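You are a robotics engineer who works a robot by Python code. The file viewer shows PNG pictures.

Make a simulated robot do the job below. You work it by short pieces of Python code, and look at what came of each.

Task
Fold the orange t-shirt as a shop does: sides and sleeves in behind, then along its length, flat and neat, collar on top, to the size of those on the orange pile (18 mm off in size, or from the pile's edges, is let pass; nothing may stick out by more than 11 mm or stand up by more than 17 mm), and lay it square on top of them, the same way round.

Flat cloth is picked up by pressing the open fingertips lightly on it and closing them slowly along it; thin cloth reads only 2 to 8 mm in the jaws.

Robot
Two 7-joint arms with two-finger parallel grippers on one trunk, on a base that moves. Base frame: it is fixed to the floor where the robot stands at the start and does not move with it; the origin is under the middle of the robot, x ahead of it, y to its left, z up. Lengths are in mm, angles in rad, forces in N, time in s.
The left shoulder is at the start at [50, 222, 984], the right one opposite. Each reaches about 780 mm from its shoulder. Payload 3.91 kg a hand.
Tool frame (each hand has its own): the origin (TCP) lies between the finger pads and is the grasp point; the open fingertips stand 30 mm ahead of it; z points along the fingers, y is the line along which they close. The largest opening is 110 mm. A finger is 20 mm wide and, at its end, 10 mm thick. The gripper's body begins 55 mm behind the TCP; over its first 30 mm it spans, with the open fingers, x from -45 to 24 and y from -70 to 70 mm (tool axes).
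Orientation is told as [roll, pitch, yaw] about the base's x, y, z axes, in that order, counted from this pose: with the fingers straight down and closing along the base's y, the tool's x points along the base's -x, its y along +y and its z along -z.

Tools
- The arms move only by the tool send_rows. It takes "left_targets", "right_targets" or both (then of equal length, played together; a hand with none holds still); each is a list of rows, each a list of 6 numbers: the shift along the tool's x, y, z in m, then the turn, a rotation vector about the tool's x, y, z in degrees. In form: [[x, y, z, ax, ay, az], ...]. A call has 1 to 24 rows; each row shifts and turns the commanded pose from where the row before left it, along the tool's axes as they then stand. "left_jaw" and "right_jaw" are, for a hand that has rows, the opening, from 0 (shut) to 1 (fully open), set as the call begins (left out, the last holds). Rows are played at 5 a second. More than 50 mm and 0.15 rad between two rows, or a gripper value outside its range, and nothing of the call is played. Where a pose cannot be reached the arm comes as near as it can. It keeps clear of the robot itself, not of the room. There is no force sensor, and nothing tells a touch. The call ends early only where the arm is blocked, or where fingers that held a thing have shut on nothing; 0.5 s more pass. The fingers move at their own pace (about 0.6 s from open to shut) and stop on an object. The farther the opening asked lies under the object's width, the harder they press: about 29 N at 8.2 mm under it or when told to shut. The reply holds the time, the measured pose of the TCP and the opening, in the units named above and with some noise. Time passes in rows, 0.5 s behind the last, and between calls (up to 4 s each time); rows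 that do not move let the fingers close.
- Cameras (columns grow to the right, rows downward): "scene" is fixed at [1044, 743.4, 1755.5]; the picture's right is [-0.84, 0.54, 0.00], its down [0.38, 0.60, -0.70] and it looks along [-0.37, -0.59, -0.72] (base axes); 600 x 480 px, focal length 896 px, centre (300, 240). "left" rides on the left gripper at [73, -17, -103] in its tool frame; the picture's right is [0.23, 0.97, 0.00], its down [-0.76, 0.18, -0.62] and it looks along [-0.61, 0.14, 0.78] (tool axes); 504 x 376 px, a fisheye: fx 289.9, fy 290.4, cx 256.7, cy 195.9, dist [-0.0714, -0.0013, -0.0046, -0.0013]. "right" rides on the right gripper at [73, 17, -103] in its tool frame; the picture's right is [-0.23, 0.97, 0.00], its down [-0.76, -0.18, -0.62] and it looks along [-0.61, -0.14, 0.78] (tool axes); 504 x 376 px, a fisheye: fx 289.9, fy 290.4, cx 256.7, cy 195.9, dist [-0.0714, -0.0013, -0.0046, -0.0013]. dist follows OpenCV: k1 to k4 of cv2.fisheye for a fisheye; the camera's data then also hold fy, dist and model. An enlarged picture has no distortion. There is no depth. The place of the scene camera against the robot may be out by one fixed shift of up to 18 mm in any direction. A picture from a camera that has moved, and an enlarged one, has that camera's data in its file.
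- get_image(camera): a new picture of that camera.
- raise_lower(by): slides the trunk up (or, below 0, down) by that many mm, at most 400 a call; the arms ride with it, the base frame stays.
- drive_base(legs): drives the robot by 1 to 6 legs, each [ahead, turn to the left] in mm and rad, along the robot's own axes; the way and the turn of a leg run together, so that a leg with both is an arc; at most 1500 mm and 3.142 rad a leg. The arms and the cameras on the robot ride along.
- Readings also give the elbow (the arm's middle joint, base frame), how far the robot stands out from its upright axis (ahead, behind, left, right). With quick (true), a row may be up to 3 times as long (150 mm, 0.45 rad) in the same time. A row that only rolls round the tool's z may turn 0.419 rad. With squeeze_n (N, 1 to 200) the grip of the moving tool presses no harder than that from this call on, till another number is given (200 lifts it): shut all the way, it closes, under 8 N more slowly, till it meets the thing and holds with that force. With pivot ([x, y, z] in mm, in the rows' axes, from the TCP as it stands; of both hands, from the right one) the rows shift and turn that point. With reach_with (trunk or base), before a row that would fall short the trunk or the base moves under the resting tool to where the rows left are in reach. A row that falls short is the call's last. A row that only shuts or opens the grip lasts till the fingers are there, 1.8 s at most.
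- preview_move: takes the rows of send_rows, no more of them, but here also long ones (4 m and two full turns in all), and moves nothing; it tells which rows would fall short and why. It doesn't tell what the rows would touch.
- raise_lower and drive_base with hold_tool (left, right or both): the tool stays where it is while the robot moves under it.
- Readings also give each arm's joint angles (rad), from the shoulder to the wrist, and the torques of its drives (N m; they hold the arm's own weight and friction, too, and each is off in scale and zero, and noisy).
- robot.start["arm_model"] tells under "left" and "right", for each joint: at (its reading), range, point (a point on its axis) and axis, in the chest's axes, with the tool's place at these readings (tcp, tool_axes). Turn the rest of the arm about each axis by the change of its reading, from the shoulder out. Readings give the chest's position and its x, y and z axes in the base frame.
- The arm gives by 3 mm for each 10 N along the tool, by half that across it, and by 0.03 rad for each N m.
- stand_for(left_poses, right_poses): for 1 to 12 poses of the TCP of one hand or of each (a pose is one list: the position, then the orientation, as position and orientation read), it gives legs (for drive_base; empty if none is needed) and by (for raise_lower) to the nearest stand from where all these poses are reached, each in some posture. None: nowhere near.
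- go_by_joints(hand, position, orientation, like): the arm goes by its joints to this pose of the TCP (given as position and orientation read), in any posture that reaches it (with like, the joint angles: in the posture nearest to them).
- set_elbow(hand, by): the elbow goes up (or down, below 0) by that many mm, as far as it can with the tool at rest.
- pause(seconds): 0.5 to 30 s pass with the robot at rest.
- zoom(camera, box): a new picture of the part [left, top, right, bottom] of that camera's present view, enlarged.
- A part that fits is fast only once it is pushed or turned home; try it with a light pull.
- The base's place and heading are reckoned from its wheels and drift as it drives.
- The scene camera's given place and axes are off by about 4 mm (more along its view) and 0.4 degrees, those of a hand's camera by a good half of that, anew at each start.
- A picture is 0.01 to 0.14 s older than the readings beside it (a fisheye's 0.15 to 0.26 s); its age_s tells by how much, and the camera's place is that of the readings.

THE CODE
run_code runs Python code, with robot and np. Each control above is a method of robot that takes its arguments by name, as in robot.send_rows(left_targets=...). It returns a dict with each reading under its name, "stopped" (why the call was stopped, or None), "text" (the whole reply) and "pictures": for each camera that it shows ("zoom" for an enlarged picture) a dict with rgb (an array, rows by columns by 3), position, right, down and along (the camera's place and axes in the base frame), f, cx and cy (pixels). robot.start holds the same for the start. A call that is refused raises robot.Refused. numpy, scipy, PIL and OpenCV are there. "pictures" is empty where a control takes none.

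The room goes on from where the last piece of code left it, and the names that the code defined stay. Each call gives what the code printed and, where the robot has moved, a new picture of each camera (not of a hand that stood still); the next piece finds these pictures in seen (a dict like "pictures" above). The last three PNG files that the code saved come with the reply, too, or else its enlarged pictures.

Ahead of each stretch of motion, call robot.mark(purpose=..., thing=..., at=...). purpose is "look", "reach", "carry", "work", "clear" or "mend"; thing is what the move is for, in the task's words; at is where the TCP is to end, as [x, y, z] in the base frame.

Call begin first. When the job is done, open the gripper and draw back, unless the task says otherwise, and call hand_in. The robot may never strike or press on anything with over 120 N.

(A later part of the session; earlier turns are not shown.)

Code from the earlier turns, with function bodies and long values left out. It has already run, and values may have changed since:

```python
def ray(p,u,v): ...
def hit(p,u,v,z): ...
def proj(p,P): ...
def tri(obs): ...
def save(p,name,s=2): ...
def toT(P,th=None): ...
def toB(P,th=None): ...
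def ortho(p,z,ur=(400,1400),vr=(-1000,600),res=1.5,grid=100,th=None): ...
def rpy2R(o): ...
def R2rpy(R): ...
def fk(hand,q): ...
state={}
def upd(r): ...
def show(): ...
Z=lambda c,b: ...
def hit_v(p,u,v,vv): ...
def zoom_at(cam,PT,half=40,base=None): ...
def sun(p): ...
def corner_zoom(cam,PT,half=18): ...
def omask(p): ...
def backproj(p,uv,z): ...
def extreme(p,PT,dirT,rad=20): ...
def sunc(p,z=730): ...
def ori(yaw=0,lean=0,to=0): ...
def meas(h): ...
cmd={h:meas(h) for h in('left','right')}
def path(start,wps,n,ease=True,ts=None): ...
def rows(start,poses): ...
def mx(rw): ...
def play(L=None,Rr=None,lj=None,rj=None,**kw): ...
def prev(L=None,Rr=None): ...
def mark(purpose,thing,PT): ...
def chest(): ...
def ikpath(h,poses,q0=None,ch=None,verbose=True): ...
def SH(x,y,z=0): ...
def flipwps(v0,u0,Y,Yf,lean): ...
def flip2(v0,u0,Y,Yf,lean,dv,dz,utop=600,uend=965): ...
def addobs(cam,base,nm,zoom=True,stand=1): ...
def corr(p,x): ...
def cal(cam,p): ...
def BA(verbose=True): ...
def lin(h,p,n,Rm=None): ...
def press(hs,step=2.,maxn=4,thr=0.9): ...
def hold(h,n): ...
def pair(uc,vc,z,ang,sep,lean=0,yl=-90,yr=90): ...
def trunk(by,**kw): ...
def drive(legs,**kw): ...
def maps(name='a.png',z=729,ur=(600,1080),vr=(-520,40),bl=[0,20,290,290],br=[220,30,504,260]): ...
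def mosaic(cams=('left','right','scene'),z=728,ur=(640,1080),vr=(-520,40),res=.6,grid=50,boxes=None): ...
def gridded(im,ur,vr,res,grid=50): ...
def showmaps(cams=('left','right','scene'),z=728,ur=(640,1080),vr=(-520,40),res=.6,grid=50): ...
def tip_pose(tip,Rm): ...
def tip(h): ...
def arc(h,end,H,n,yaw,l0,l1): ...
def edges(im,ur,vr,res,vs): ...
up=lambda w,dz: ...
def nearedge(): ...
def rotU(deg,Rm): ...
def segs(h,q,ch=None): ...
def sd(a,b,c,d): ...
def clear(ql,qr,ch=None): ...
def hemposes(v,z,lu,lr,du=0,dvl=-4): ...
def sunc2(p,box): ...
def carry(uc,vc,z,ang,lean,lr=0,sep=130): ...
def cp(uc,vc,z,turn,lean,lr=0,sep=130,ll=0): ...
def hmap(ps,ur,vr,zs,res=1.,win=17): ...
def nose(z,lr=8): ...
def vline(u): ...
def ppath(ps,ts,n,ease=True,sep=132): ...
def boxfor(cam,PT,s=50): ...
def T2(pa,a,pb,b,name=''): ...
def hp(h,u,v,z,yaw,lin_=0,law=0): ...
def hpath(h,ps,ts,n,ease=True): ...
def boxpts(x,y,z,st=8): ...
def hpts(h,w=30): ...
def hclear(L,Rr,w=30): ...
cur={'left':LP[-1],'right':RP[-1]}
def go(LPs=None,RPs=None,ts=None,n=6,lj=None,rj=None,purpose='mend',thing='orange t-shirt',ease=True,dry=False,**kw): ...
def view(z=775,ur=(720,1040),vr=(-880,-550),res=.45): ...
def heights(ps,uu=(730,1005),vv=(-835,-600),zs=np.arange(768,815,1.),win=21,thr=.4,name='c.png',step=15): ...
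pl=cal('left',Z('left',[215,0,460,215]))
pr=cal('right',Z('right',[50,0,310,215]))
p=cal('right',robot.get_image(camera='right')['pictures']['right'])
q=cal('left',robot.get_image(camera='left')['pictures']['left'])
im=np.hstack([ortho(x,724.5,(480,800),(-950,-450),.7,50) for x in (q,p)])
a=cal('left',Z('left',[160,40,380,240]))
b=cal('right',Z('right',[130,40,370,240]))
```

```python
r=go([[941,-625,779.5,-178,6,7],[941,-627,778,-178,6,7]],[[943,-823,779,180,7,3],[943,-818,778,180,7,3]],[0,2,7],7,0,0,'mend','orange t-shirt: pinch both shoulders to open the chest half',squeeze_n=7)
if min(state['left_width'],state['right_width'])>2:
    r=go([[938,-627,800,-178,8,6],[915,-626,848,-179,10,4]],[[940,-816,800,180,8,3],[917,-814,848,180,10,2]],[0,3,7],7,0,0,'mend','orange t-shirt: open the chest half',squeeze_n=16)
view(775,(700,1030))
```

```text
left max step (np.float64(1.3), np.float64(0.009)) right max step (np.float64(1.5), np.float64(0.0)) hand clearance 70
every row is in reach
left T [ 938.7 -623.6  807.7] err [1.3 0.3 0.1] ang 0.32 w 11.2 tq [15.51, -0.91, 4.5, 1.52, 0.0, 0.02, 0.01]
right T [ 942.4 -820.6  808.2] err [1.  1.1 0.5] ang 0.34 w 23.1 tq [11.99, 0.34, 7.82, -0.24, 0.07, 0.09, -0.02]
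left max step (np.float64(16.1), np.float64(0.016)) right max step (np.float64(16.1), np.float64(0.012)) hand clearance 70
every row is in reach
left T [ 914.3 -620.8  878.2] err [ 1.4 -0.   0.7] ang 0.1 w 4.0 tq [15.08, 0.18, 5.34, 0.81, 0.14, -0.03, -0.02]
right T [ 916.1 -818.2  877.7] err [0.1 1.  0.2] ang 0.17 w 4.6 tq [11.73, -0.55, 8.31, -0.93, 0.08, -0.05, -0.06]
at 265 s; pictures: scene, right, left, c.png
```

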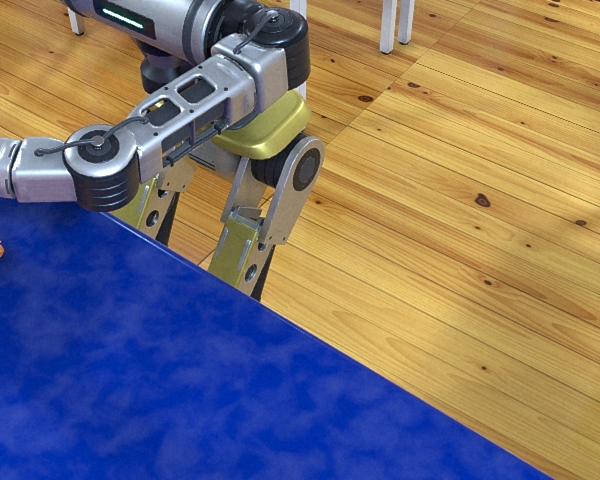

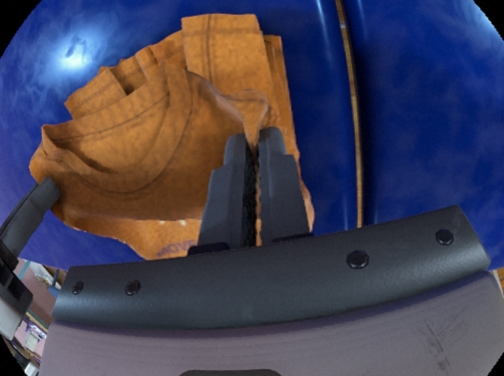

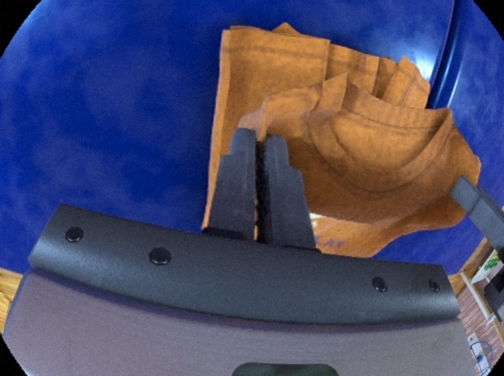

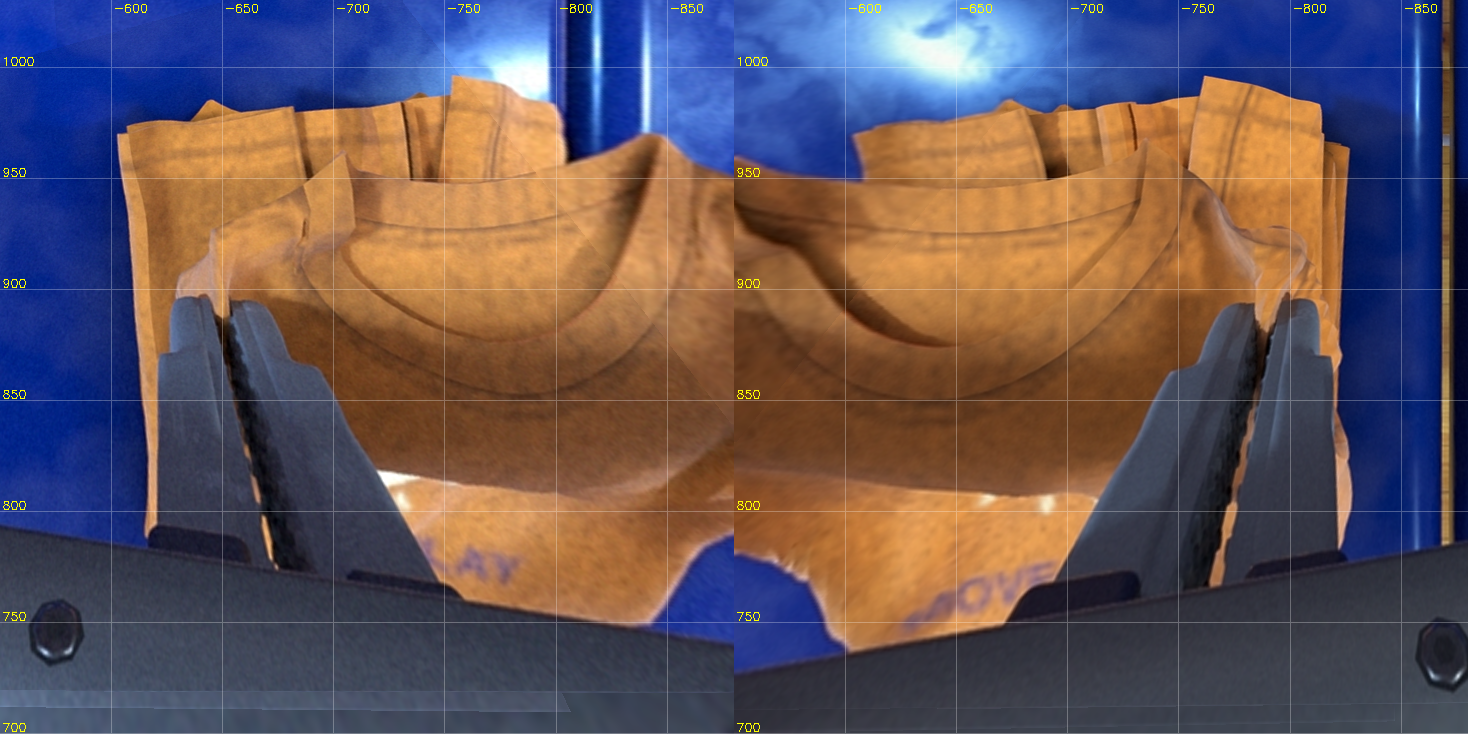

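```python
lp=[[868,-627,912,-179,11,3],[795,-628,950,-179,12,2],[715,-630,950,-179,13,0]]
rp_=[[870,-815,912,178,11,2],[797,-816,950,176,12,1],[717,-818,950,174,13,0]]
Rr=hpath('right',[cur['right']]+rp_,[0,1,2,3],15);L=hpath('left',[cur['left']]+lp,[0,1,2,3],15)
a_=ikpath('left',L[4::5]);b_=ikpath('right',Rr[4::5]);print([clear(x[0],y[0]) for x,y in zip(a_,b_)])
r=go(lp,rp_,[0,1,2,3],15,0,0,'mend','orange t-shirt: open the chest half')
if r:
    pl=cal('left',Z('left',[170,0,500,260]));pr=cal('right',Z('right',[10,0,340,260]));save(pl,'a.png',2);save(pr,'b.png',2)
```

```text
left [ 875. -621.  934.] e 0.0 [ 1.55 -0.   -1.32  1.2   1.48 -1.6  -1.96] elbow [ 736. -335. 1058.]
left [ 783. -622.  979.] e 0.0 [ 1.59  0.07 -1.25  1.58  1.58 -1.68 -1.64] elbow [ 735. -312. 1072.]
left [ 715. -623.  979.] e 0.0 [ 1.58  0.08 -1.23  1.81  1.63 -1.68 -1.41] elbow [ 735. -309. 1069.]
right [ 877. -820.  934.] e 0.0 [ 1.73  1.02 -1.59  1.61  1.79 -1.55 -2.49] elbow [  626. -1005.  1086.]
right [ 785. -823.  979.] e 0.0 [ 1.84  1.24 -1.52  1.95  1.91 -1.66 -2.29] elbow [  566. -1039.  1091.]
right [ 717. -825.  979.] e 0.0 [ 1.87  1.43 -1.49  2.19  1.99 -1.68 -2.18] elbow [  516. -1057.  1080.]
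[[443, 266, 199], [444, 274, 200], [444, 279, 201]]
left max step (np.float64(23.5), np.float64(0.008)) right max step (np.float64(23.4), np.float64(0.013)) hand clearance 79
every row is in reach
left T [ 716.6 -623.3  980.6] err [ 1.6 -0.1  1.4] ang 0.09 w 4.0 tq [11.44, 0.21, 5.44, 0.48, 0.07, 0.15, -0.05]
right T [ 717.5 -823.1  979.5] err [0.5 1.7 0.3] ang 0.24 w 4.6 tq [5.23, -3.53, 7.19, -1.89, 0.15, 0.03, 0.02]
at 269 s; pictures: scene, right, left, a.png, b.png
```

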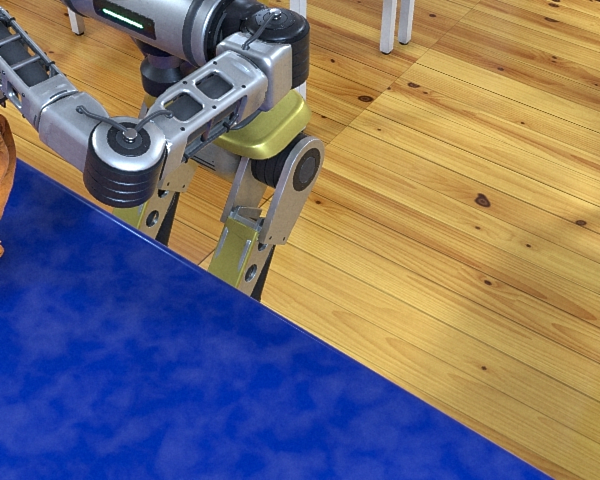

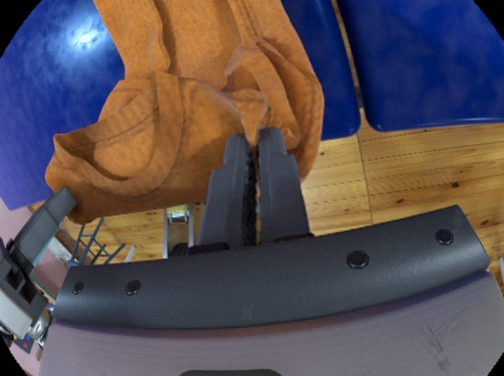

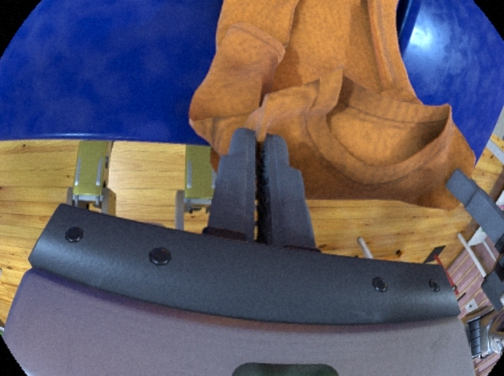

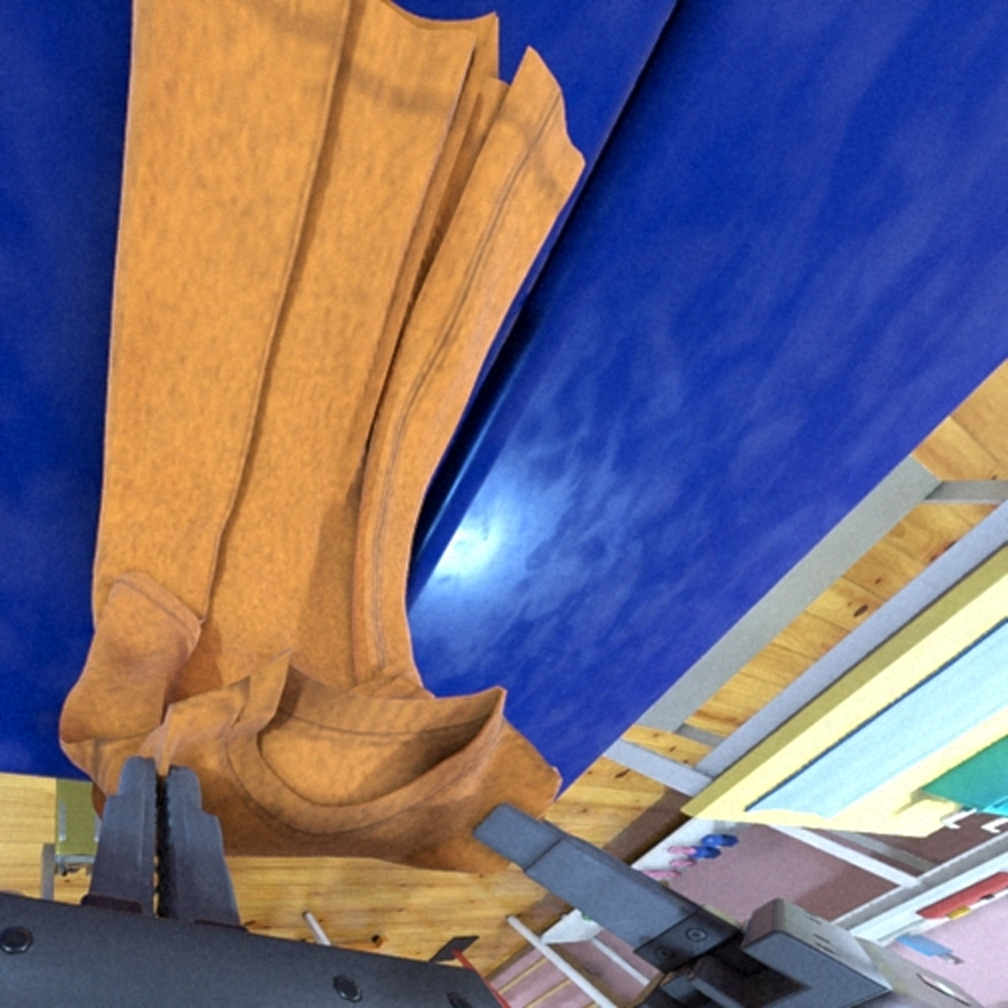

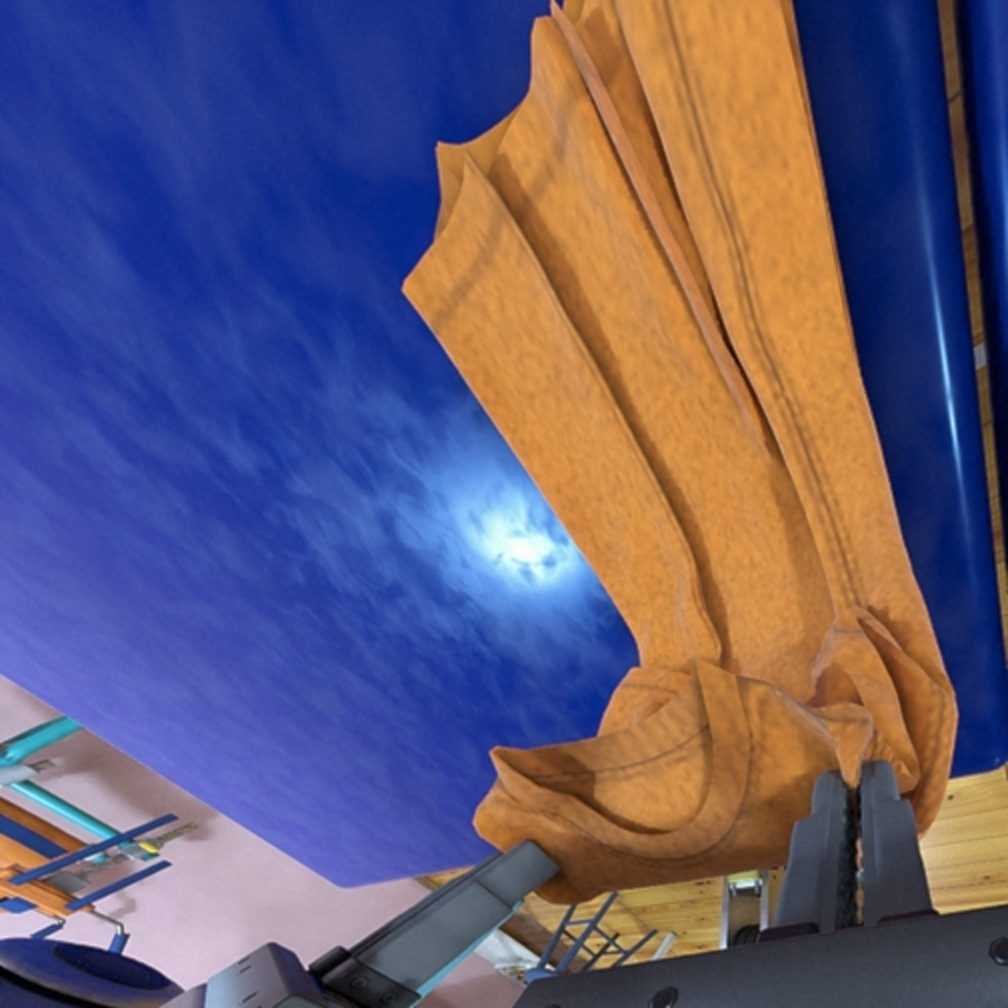

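```python
a=cal('left',Z('left',[180,10,320,160]));b=cal('right',Z('right',[200,20,340,180]));save(a,'a.png',2);save(b,'b.png',2)
s_=Z('scene',[0,80,120,280]);save(s_,'c.png',1.5)
V10=dict(a=a,b=b,l=pl,r=pr)
for k in 'ab':print(toT(np.array(V10[k]['position'])))
```

```text
[ 786.76592388 -582.65717133 1074.73270722]
[ 784.51544373 -866.97842115 1069.37052772]
at 269 s; pictures: a.png, b.png, c.png
```

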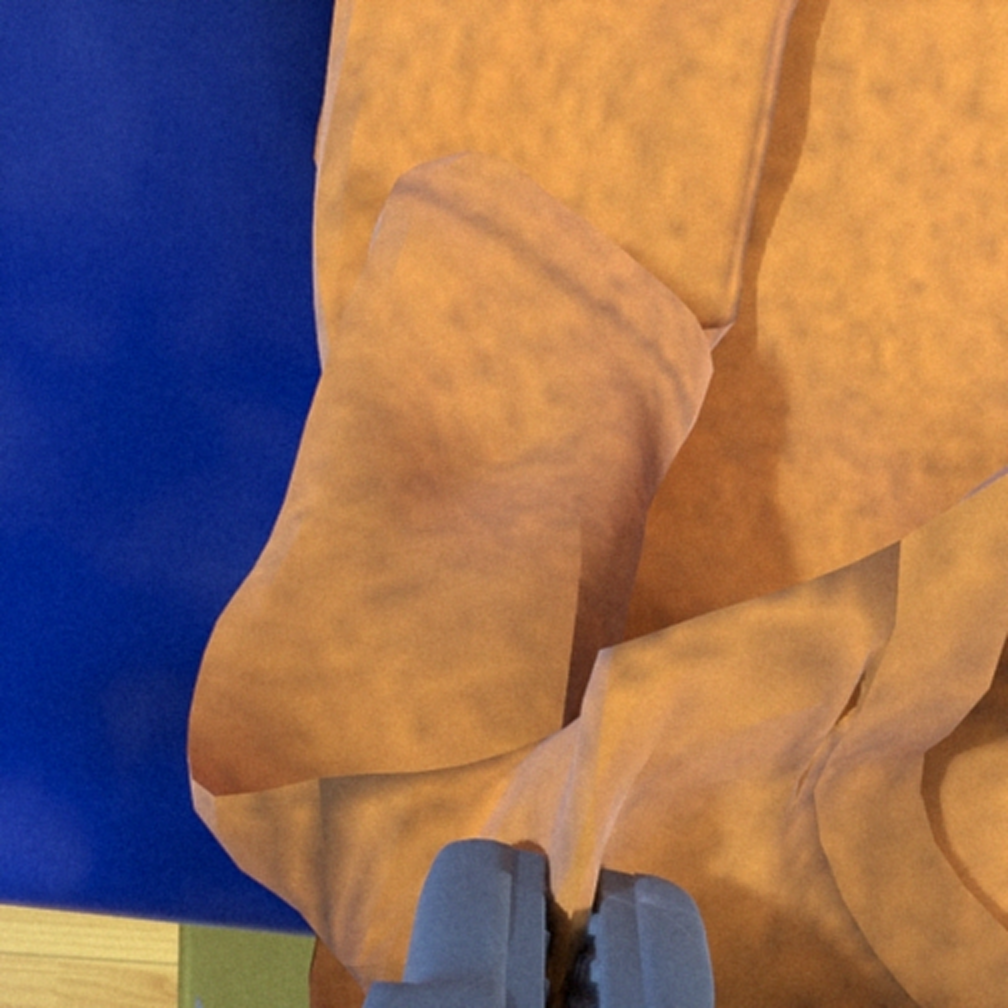

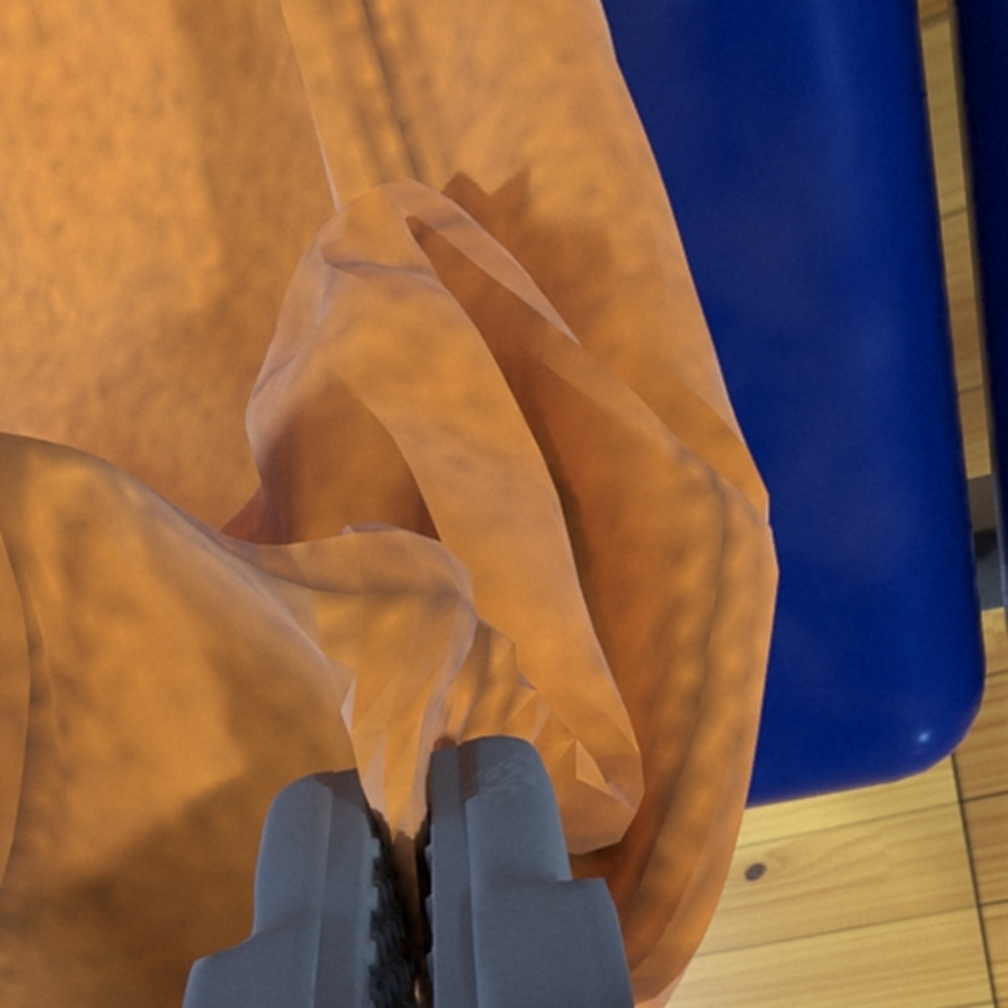

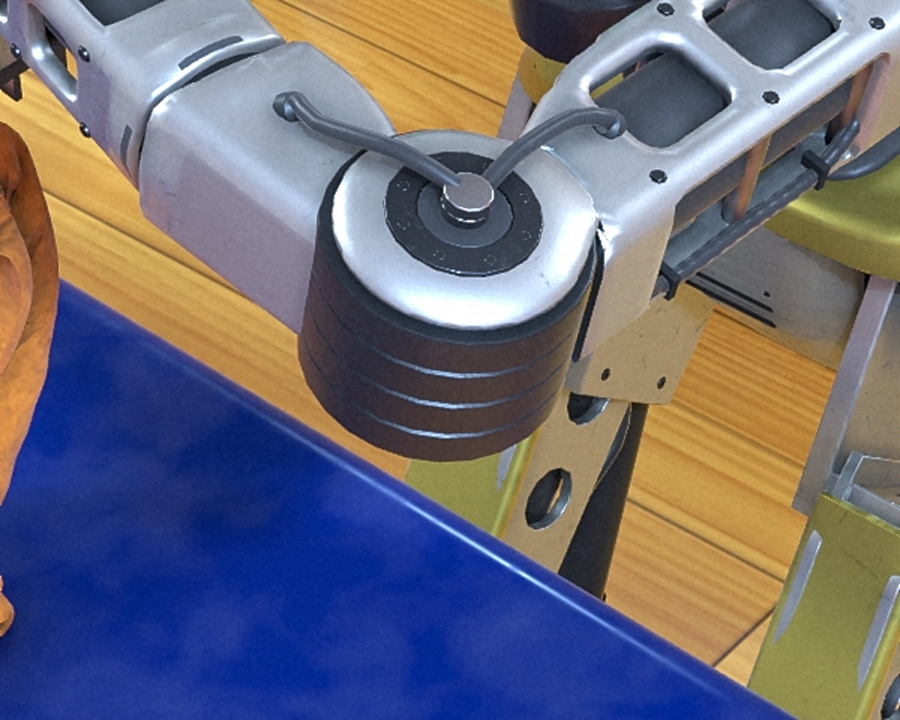

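```python
c_,C_=chest();print(c_)
ch=(c_+np.array([-110,-2.6,0]),C_)
for h,ps in (('left',[(552,-630,750,-179,13,0),(630,-625,728,-179,10,0),(640,-790,735,-179,15,0),(860,-627,800,-179,12,0)]),('right',[(552,-820,750,174,13,0),(630,-812,728,178,10,0),(640,-640,735,178,10,0),(860,-808,800,178,12,0)])):
    ikpath(h,[hp(h,*p) for p in ps],ch=ch)
```

```text
[ 393.28277088 -545.78556424 1059.7       ]
left [ 552. -623.  779.] e 0.0 [ 1.23  0.14 -1.63  1.99  1.16 -1.4  -1.29] elbow [ 607. -297.  959.]
left [ 630. -620.  758.] e 0.0 [ 1.24  0.13 -1.61  1.7   1.24 -1.36 -1.56] elbow [ 608. -299.  962.]
left [ 640. -782.  764.] e 0.4 [ 1.21 -0.39 -1.57  1.06  1.25 -1.27 -1.7 ] elbow [ 582. -450.  966.]
left [ 860. -621.  829.] e 4.2 [ 1.47 -0.39 -1.45  0.17  1.58 -1.39 -2.61] elbow [ 597. -450. 1036.]
right [ 552. -827.  779.] e 0.0 [ 1.53  1.59 -1.95  2.38  1.42 -1.12 -2.23] elbow [  360. -1067.  1052.]
right [ 630. -817.  758.] e 0.0 [ 1.51  1.29 -1.93  2.11  1.45 -1.09 -2.26] elbow [  445. -1048.  1047.]
right [ 640. -645.  765.] e 0.0 [ 1.46  0.74 -1.84  2.07  1.36 -1.14 -1.71] elbow [ 575. -949. 1030.]
right [ 860. -814.  829.] e 0.0 [ 1.48  0.69 -1.57  1.03  1.74 -1.42 -2.77] elbow [ 585. -937. 1039.]
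at 269 s; pictures: none, as the robot has not moved
```

```python
def resync():
    for h in cur:
        t=cmd[h][0]+30*cmd[h][1][:,2];cur[h][:3]=[float(x) for x in t]
r=go([[688,-628,866,-179,13,2]],[[690,-816,866,175,13,2]],None,6,0,0,'mend','orange t-shirt: lay the chest half open')
mark('mend','orange t-shirt: lay the chest half open',cmd['left'][0]+[-120,0,0])
drive([[-120,0]]);resync();print(cur)
r=go([[556,-634,800,-179,13,3],[550,-635,752,-179,12,4]],[[554,-821,800,176,13,3],[548,-821,752,177,12,4]],[0,4,8],8,0,0,'mend','orange t-shirt: lay the chest half open')
view(735,(500,860),(-900,-540),.5)
```

```text
left max step (np.float64(19.2), np.float64(0.008)) right max step (np.float64(19.2), np.float64(0.009)) hand clearance 85
every row is in reach
left T [ 688.6 -621.6  896. ] err [ 1.6 -0.3  0.8] ang 0.63 w 4.0 tq [11.24, -0.95, 6.13, 0.3, 0.12, 0.04, -0.01]
right T [ 689.6 -821.3  895.7] err [0.6 1.4 0.5] ang 0.27 w 4.6 tq [4.31, -1.87, 6.74, -0.85, 0.18, -0.01, 0.01]
left [ 568.2 -625.9  896.8] [ 1.9 -0.6  1.6] 4.0
right [ 568.6 -825.4  895.7] [0.6 1.4 0.5] 4.6
base [ 271.5 -548.3] 0.025
{'left': [567.3185536522295, -632.0743191737209, 865.9889928396221, -179, 13, 2], 'right': [569.0567098841317, -820.0764317783246, 865.9951043732044, 175, 13, 2]}
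left max step (np.float64(19.8), np.float64(0.008)) right max step (np.float64(20.0), np.float64(0.01)) hand clearance 81
every row is in reach
left T [ 549.3 -629.8  782.5] err [ 1.3 -1.   1.2] ang 0.41 w 4.0 tq [10.03, -0.92, 5.23, 1.72, -0.1, 0.11, 0.01]
right T [ 545.8 -826.   782.2] err [-0.1  1.2  0.9] ang 0.42 w 4.6 tq [3.36, 1.89, 5.91, 1.24, 0.06, 0.11, -0.05]
at 274 s; pictures: scene, right, left, c.png
```

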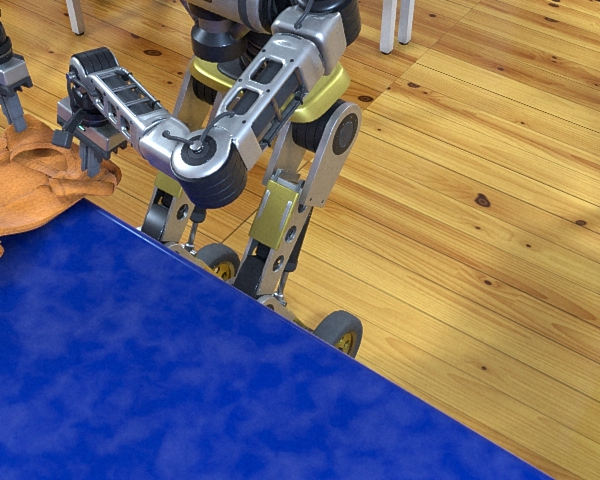

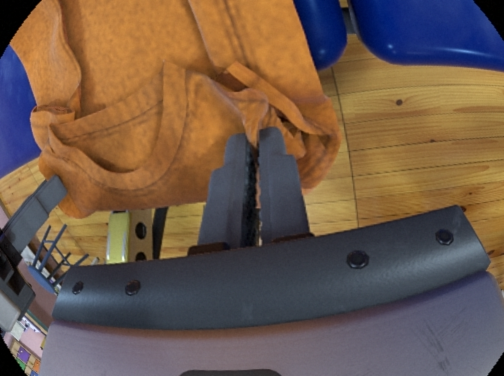

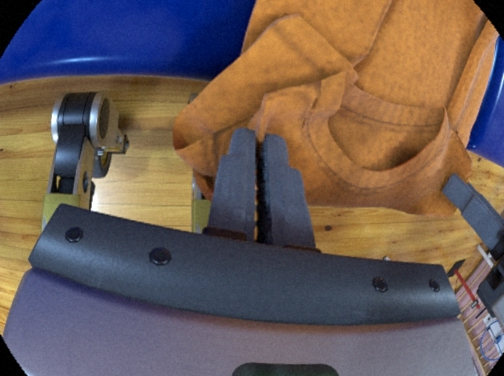

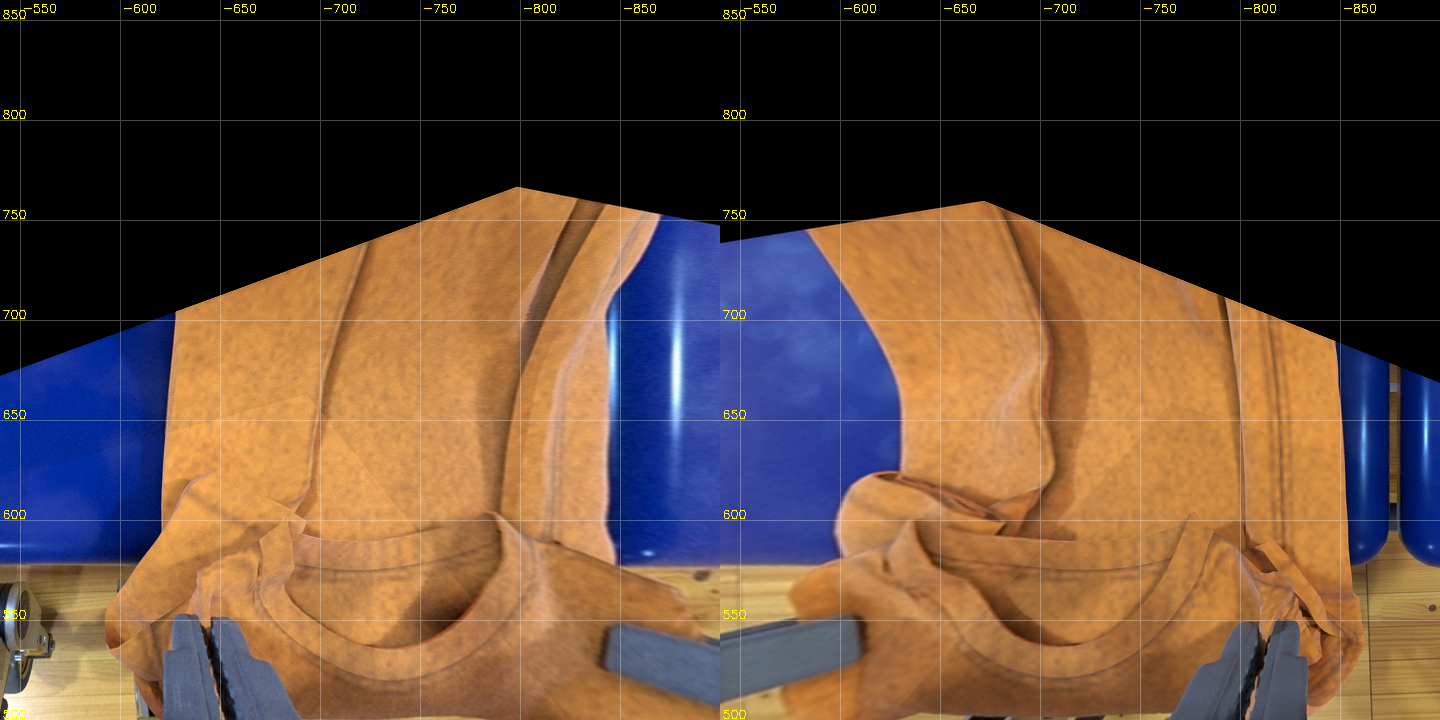

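```python
rp_=[[548,-821,753,177,12,4],[552,-826,790,177,12,4],[640,-800,860,178,8,6],[770,-735,860,180,3,14],[815,-720,850,182,0,18]]
r=go(None,rp_,[0,2,4.5,9,14,17],18,None,40,'mend','orange t-shirt: reach for the hem to draw it forward')
view(768,(560,1020),(-900,-540),.55)
```

```text
right max step (np.float64(38.0), np.float64(0.045)) hand clearance 74
every row is in reach
right T [ 805.1 -717.7  878.1] err [-0.6  2.3 -0.4] ang 0.39 w 40.6 tq [11.22, -0.36, 8.65, -1.07, -0.41, 0.26, -0.08]
at 279 s; pictures: scene, right, c.png
```

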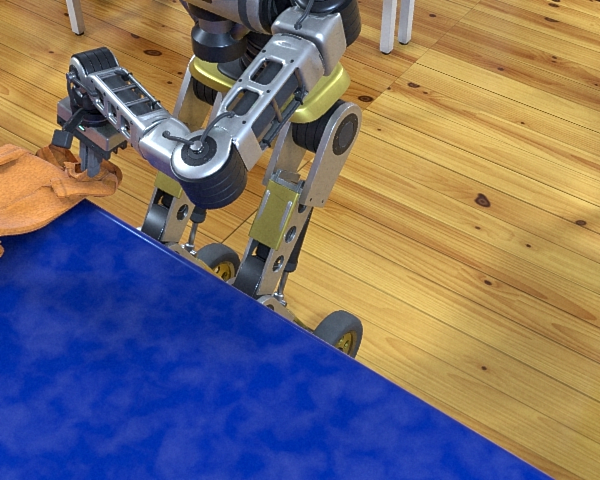

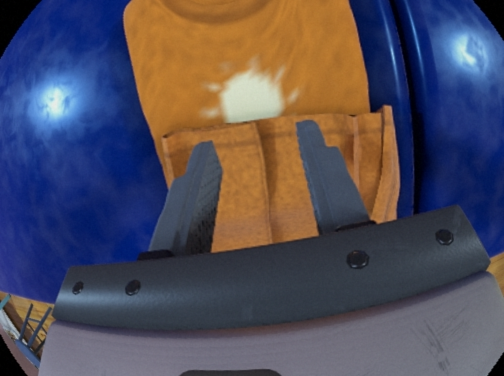

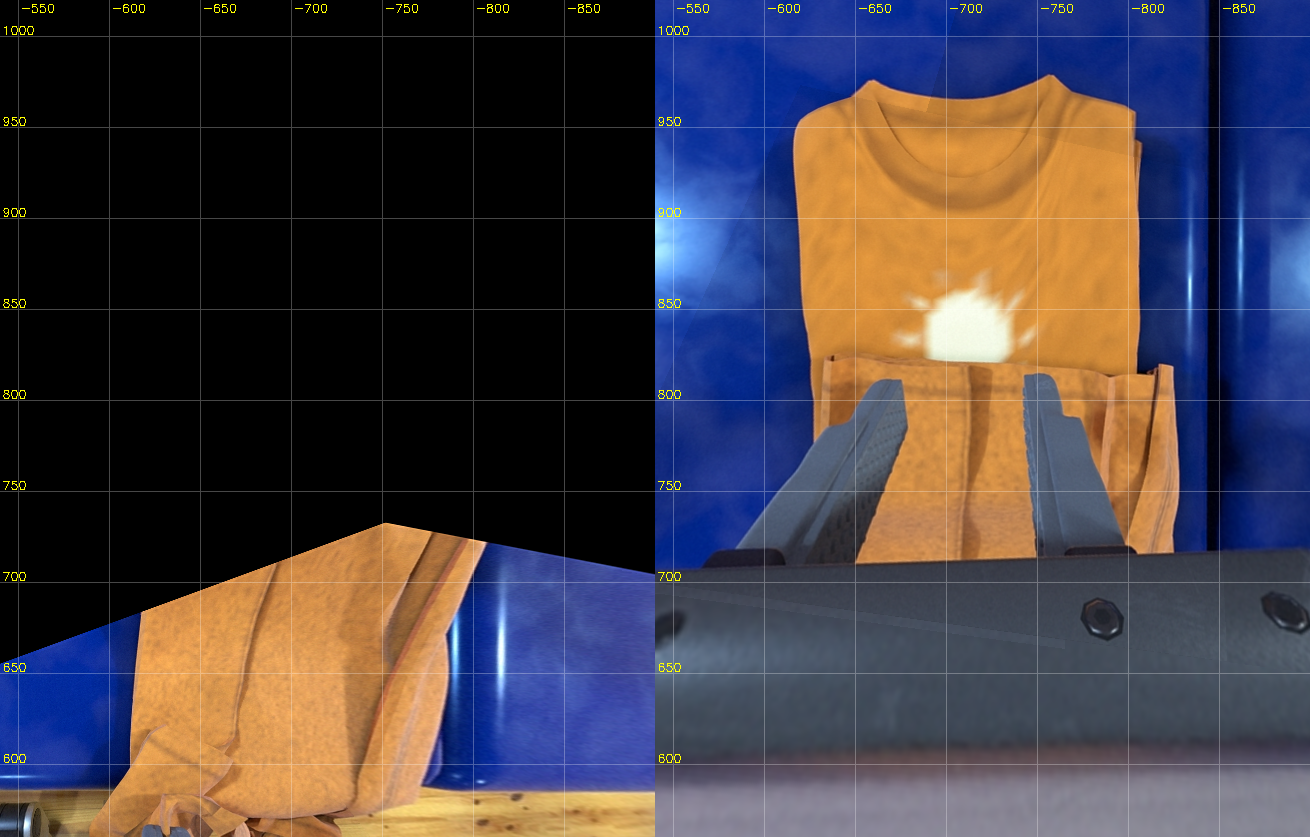

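```python
s_=Z('scene',[0,110,150,270]);save(s_,'a.png',1.6)
b=cal('right',Z('right',[140,60,420,260]));save(b,'b.png',2)
PILE0=cal('right',Z('right',[110,0,420,240]))
save(np.hstack([ortho(PILE0,z,(780,1020),(-850,-590),.4,20) for z in (755,)]),'c.png',1.3)
```

```text
at 279 s; pictures: a.png, b.png, c.png
```

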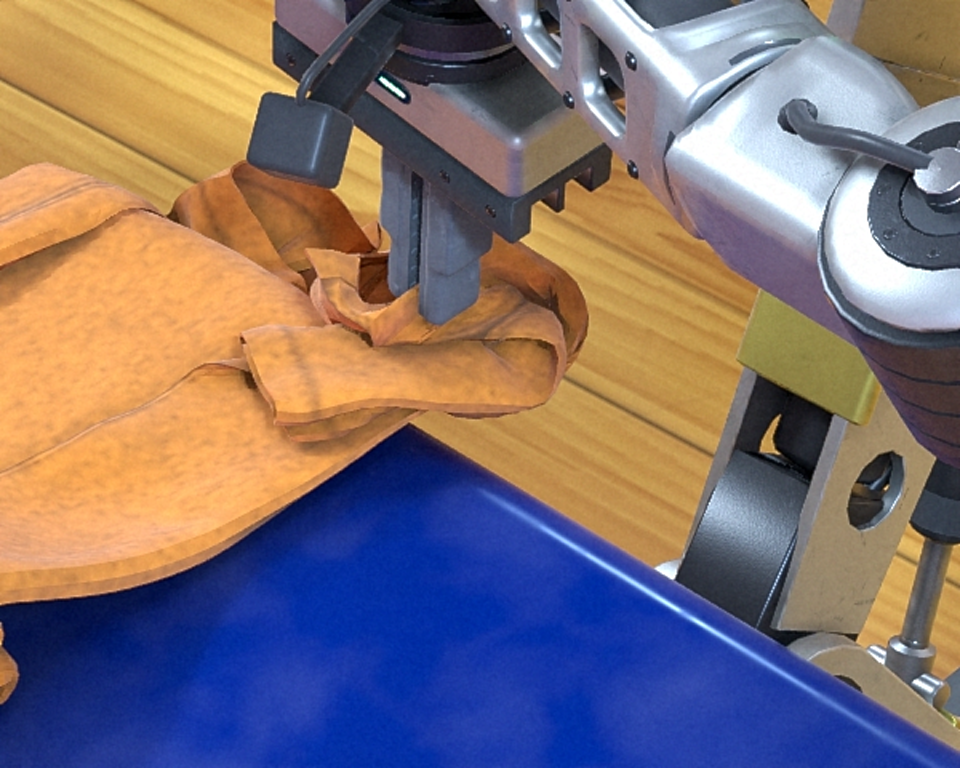

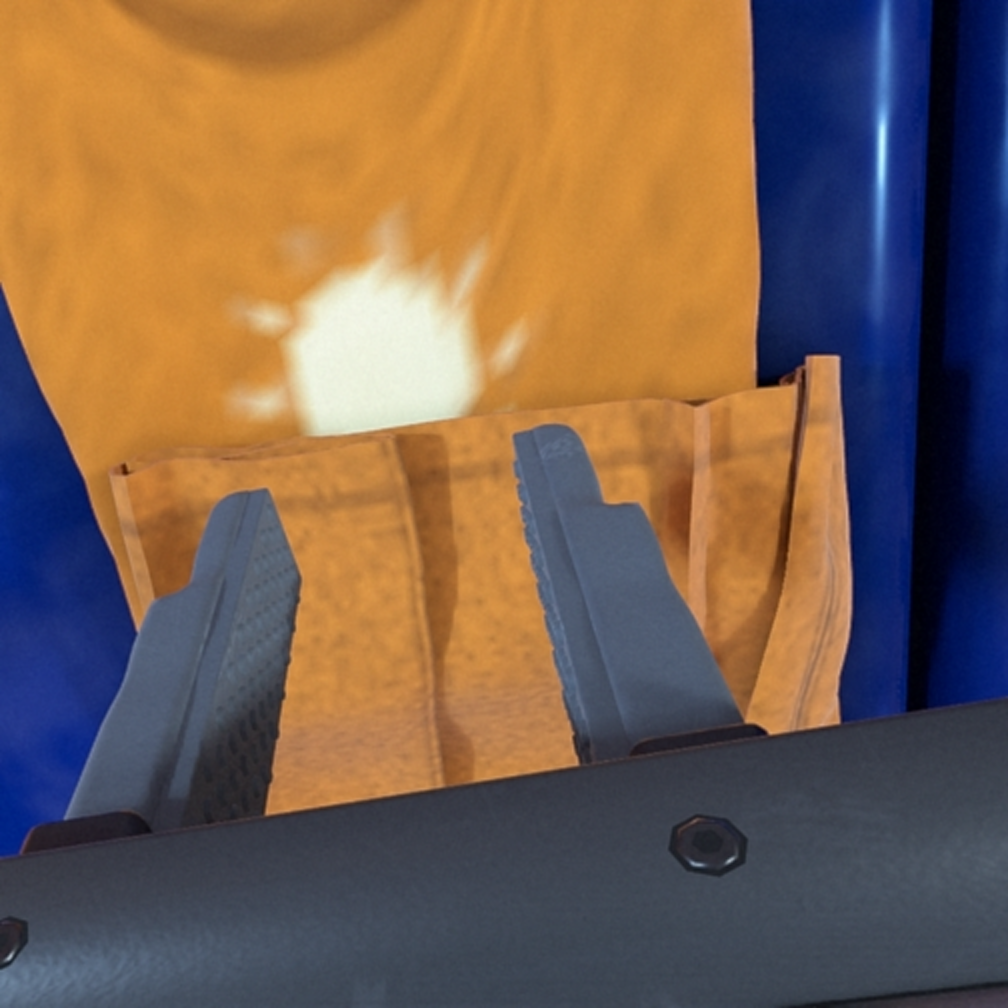

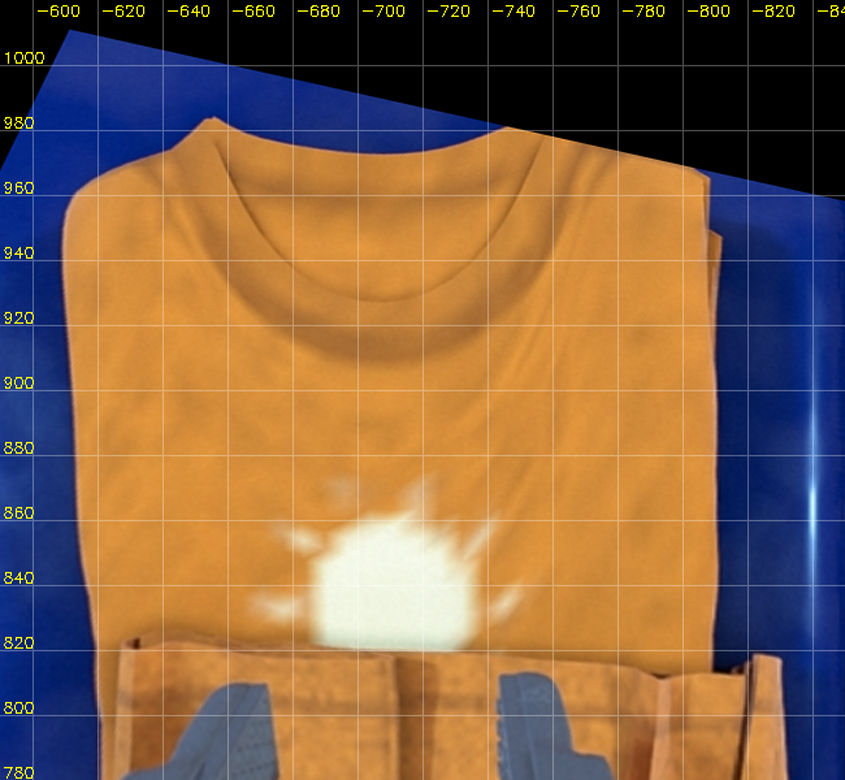

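```python
r=go(None,[[802,-738,800,181,0,13],[800,-739,766.3,180,0,12]],[0,4,8],8,None,26,'mend','orange t-shirt: pinch the hem')
r=go(None,[[800,-739,766.3,180,0,12]],None,6,None,0,'mend','orange t-shirt: pinch the hem',squeeze_n=7)
b=cal('right',Z('right',[120,40,400,240]));save(b,'b.png',1.6)
```

```text
right max step (np.float64(15.9), np.float64(0.027)) hand clearance 108
every row is in reach
right T [ 793.1 -736.9  797.8] err [-0.6  2.1  2.2] ang 0.19 w 25.4 tq [10.0, -0.1, 7.01, -0.46, -0.28, 0.13, 0.02]
right max step (np.float64(0.0), np.float64(0.0)) hand clearance 108
every row is in reach
right T [ 793.  -736.1  797.7] err [-0.8  2.9  2.1] ang 0.46 w 2.6 tq [10.24, 1.14, 6.12, -0.76, -0.47, -0.32, -0.03]
at 283 s; pictures: scene, right, b.png
```

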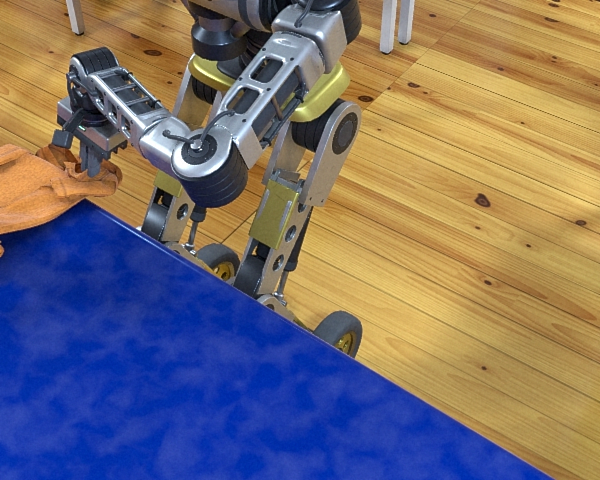

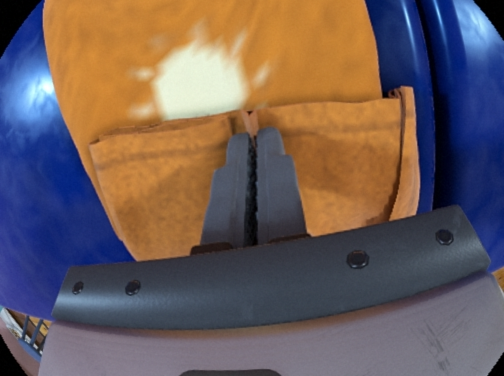

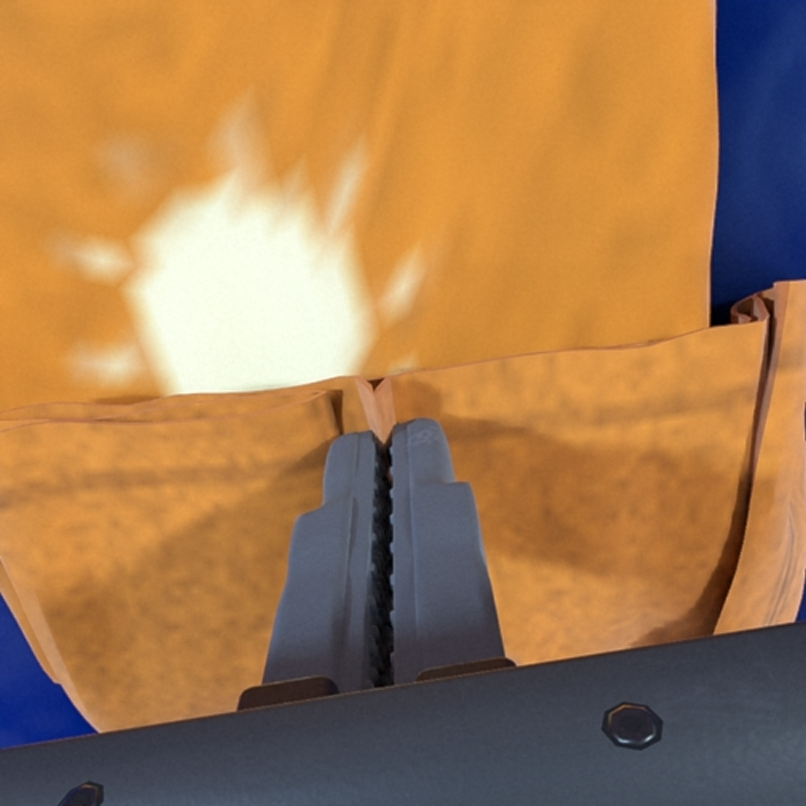

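```python
r=go(None,[[806,-738,773,180,0,14],[880,-729,774,181,0,25],[950,-720,773,182,0,35]],[0,2,9,16],16,None,0,'mend','orange t-shirt: draw the strip forward onto the pile',squeeze_n=20)
view(750,(500,1020),(-900,-540),.6)
s_=Z('scene',[0,110,150,270]);save(s_,'a.png',1.6)
```

```text
right max step (np.float64(15.6), np.float64(0.039)) hand clearance 108
every row is in reach
right T [ 931.2 -716.9  797.9] err [-1.6  3.1  0.3] ang 0.65 w 2.3 tq [13.71, 0.48, 7.97, -0.8, -1.04, 0.72, 0.01]
at 287 s; pictures: scene, right, c.png, a.png
```

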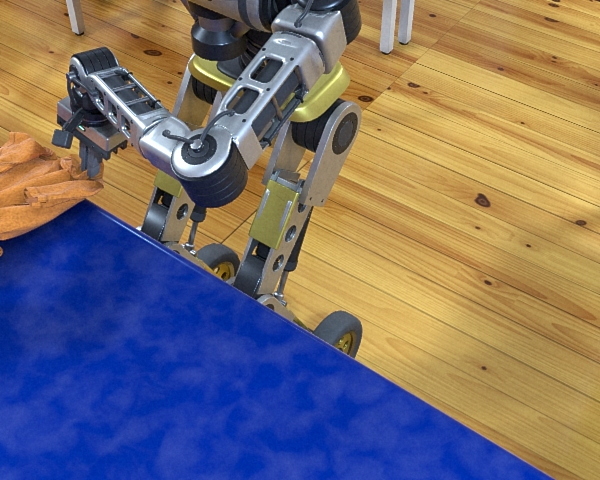

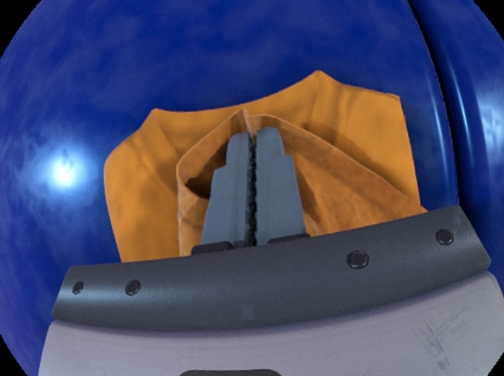

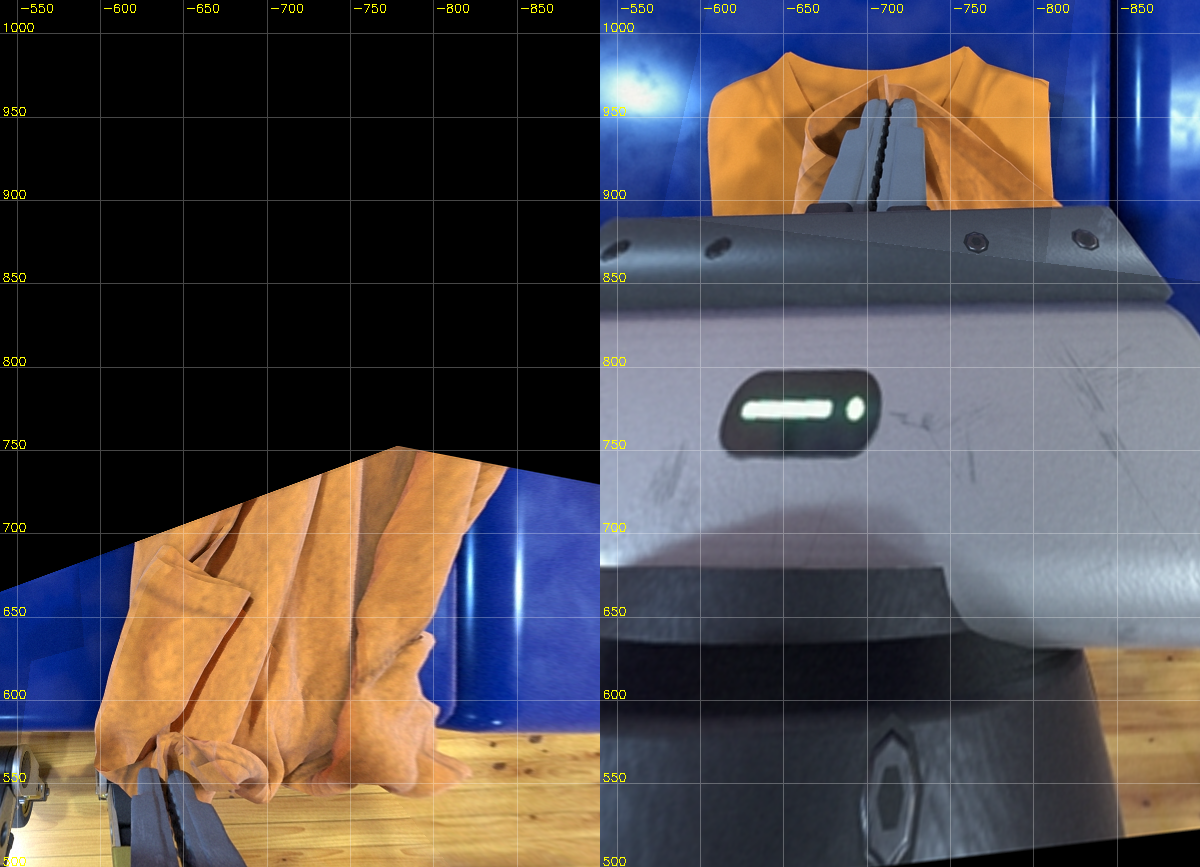

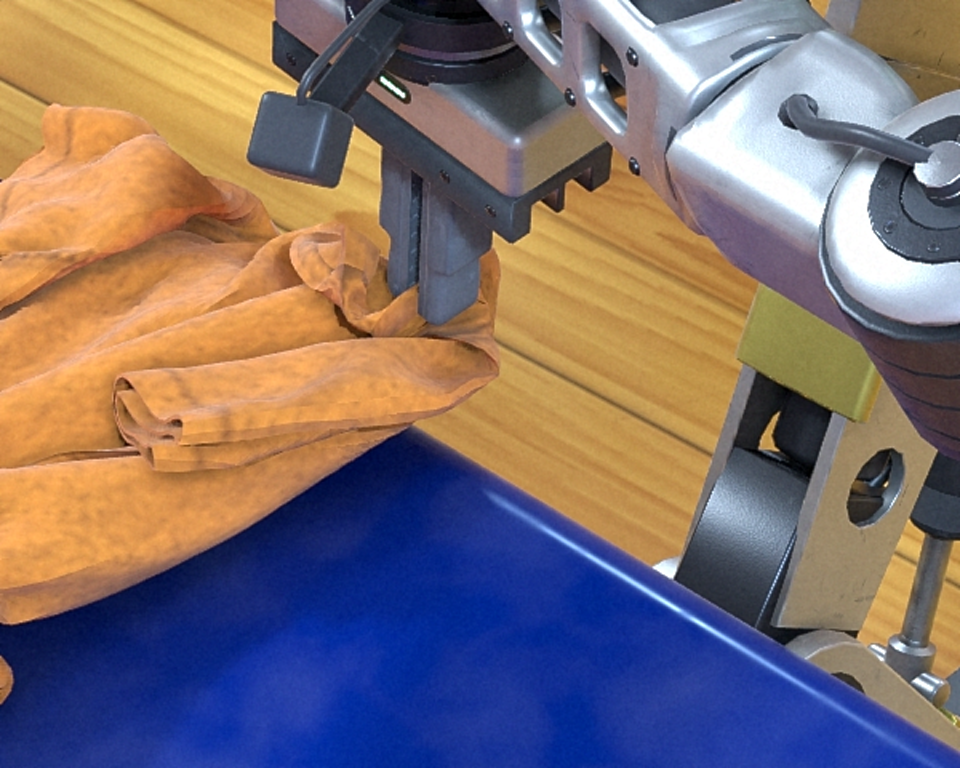

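```python
lp=[[550,-635,753,-179,12,4],[553,-630,790,-179,12,4],[620,-600,860,-179,14,6],[745,-590,868,-179,18,8]]
r=go(lp,None,[0,2,4.5,9,14],14,36,None,'mend','orange t-shirt: reach for the left hem corner')
mark('mend','orange t-shirt: reach for the left hem corner',cmd['left'][0]+[128,3,0])
drive([[128,0]],hold_tool='right');resync();print(cur)
view(768,(540,1020),(-900,-540),.55)
```

```text
left max step (np.float64(34.4), np.float64(0.019)) hand clearance 44
every row is in reach
left T [ 742.8 -580.6  897.2] err [1.8 0.1 0.9] ang 0.16 w 35.6 tq [14.72, -0.49, 6.65, 1.44, -0.06, 0.4, 0.0]
left [ 870.5 -576.   897.5] [ 1.2 -0.   4.9] 35.6
right [ 931.9 -715.5  797.5] [-0.9  4.5 -0.1] 2.3
base [ 405.  -545.6] 0.027
{'left': [873.2774100335935, -585.2150904894324, 864.3616860307553, -179, 18, 8], 'right': [950.0, -720.0, 773.0, 182, 0, 35]}
at 294 s; pictures: scene, left, c.png
```

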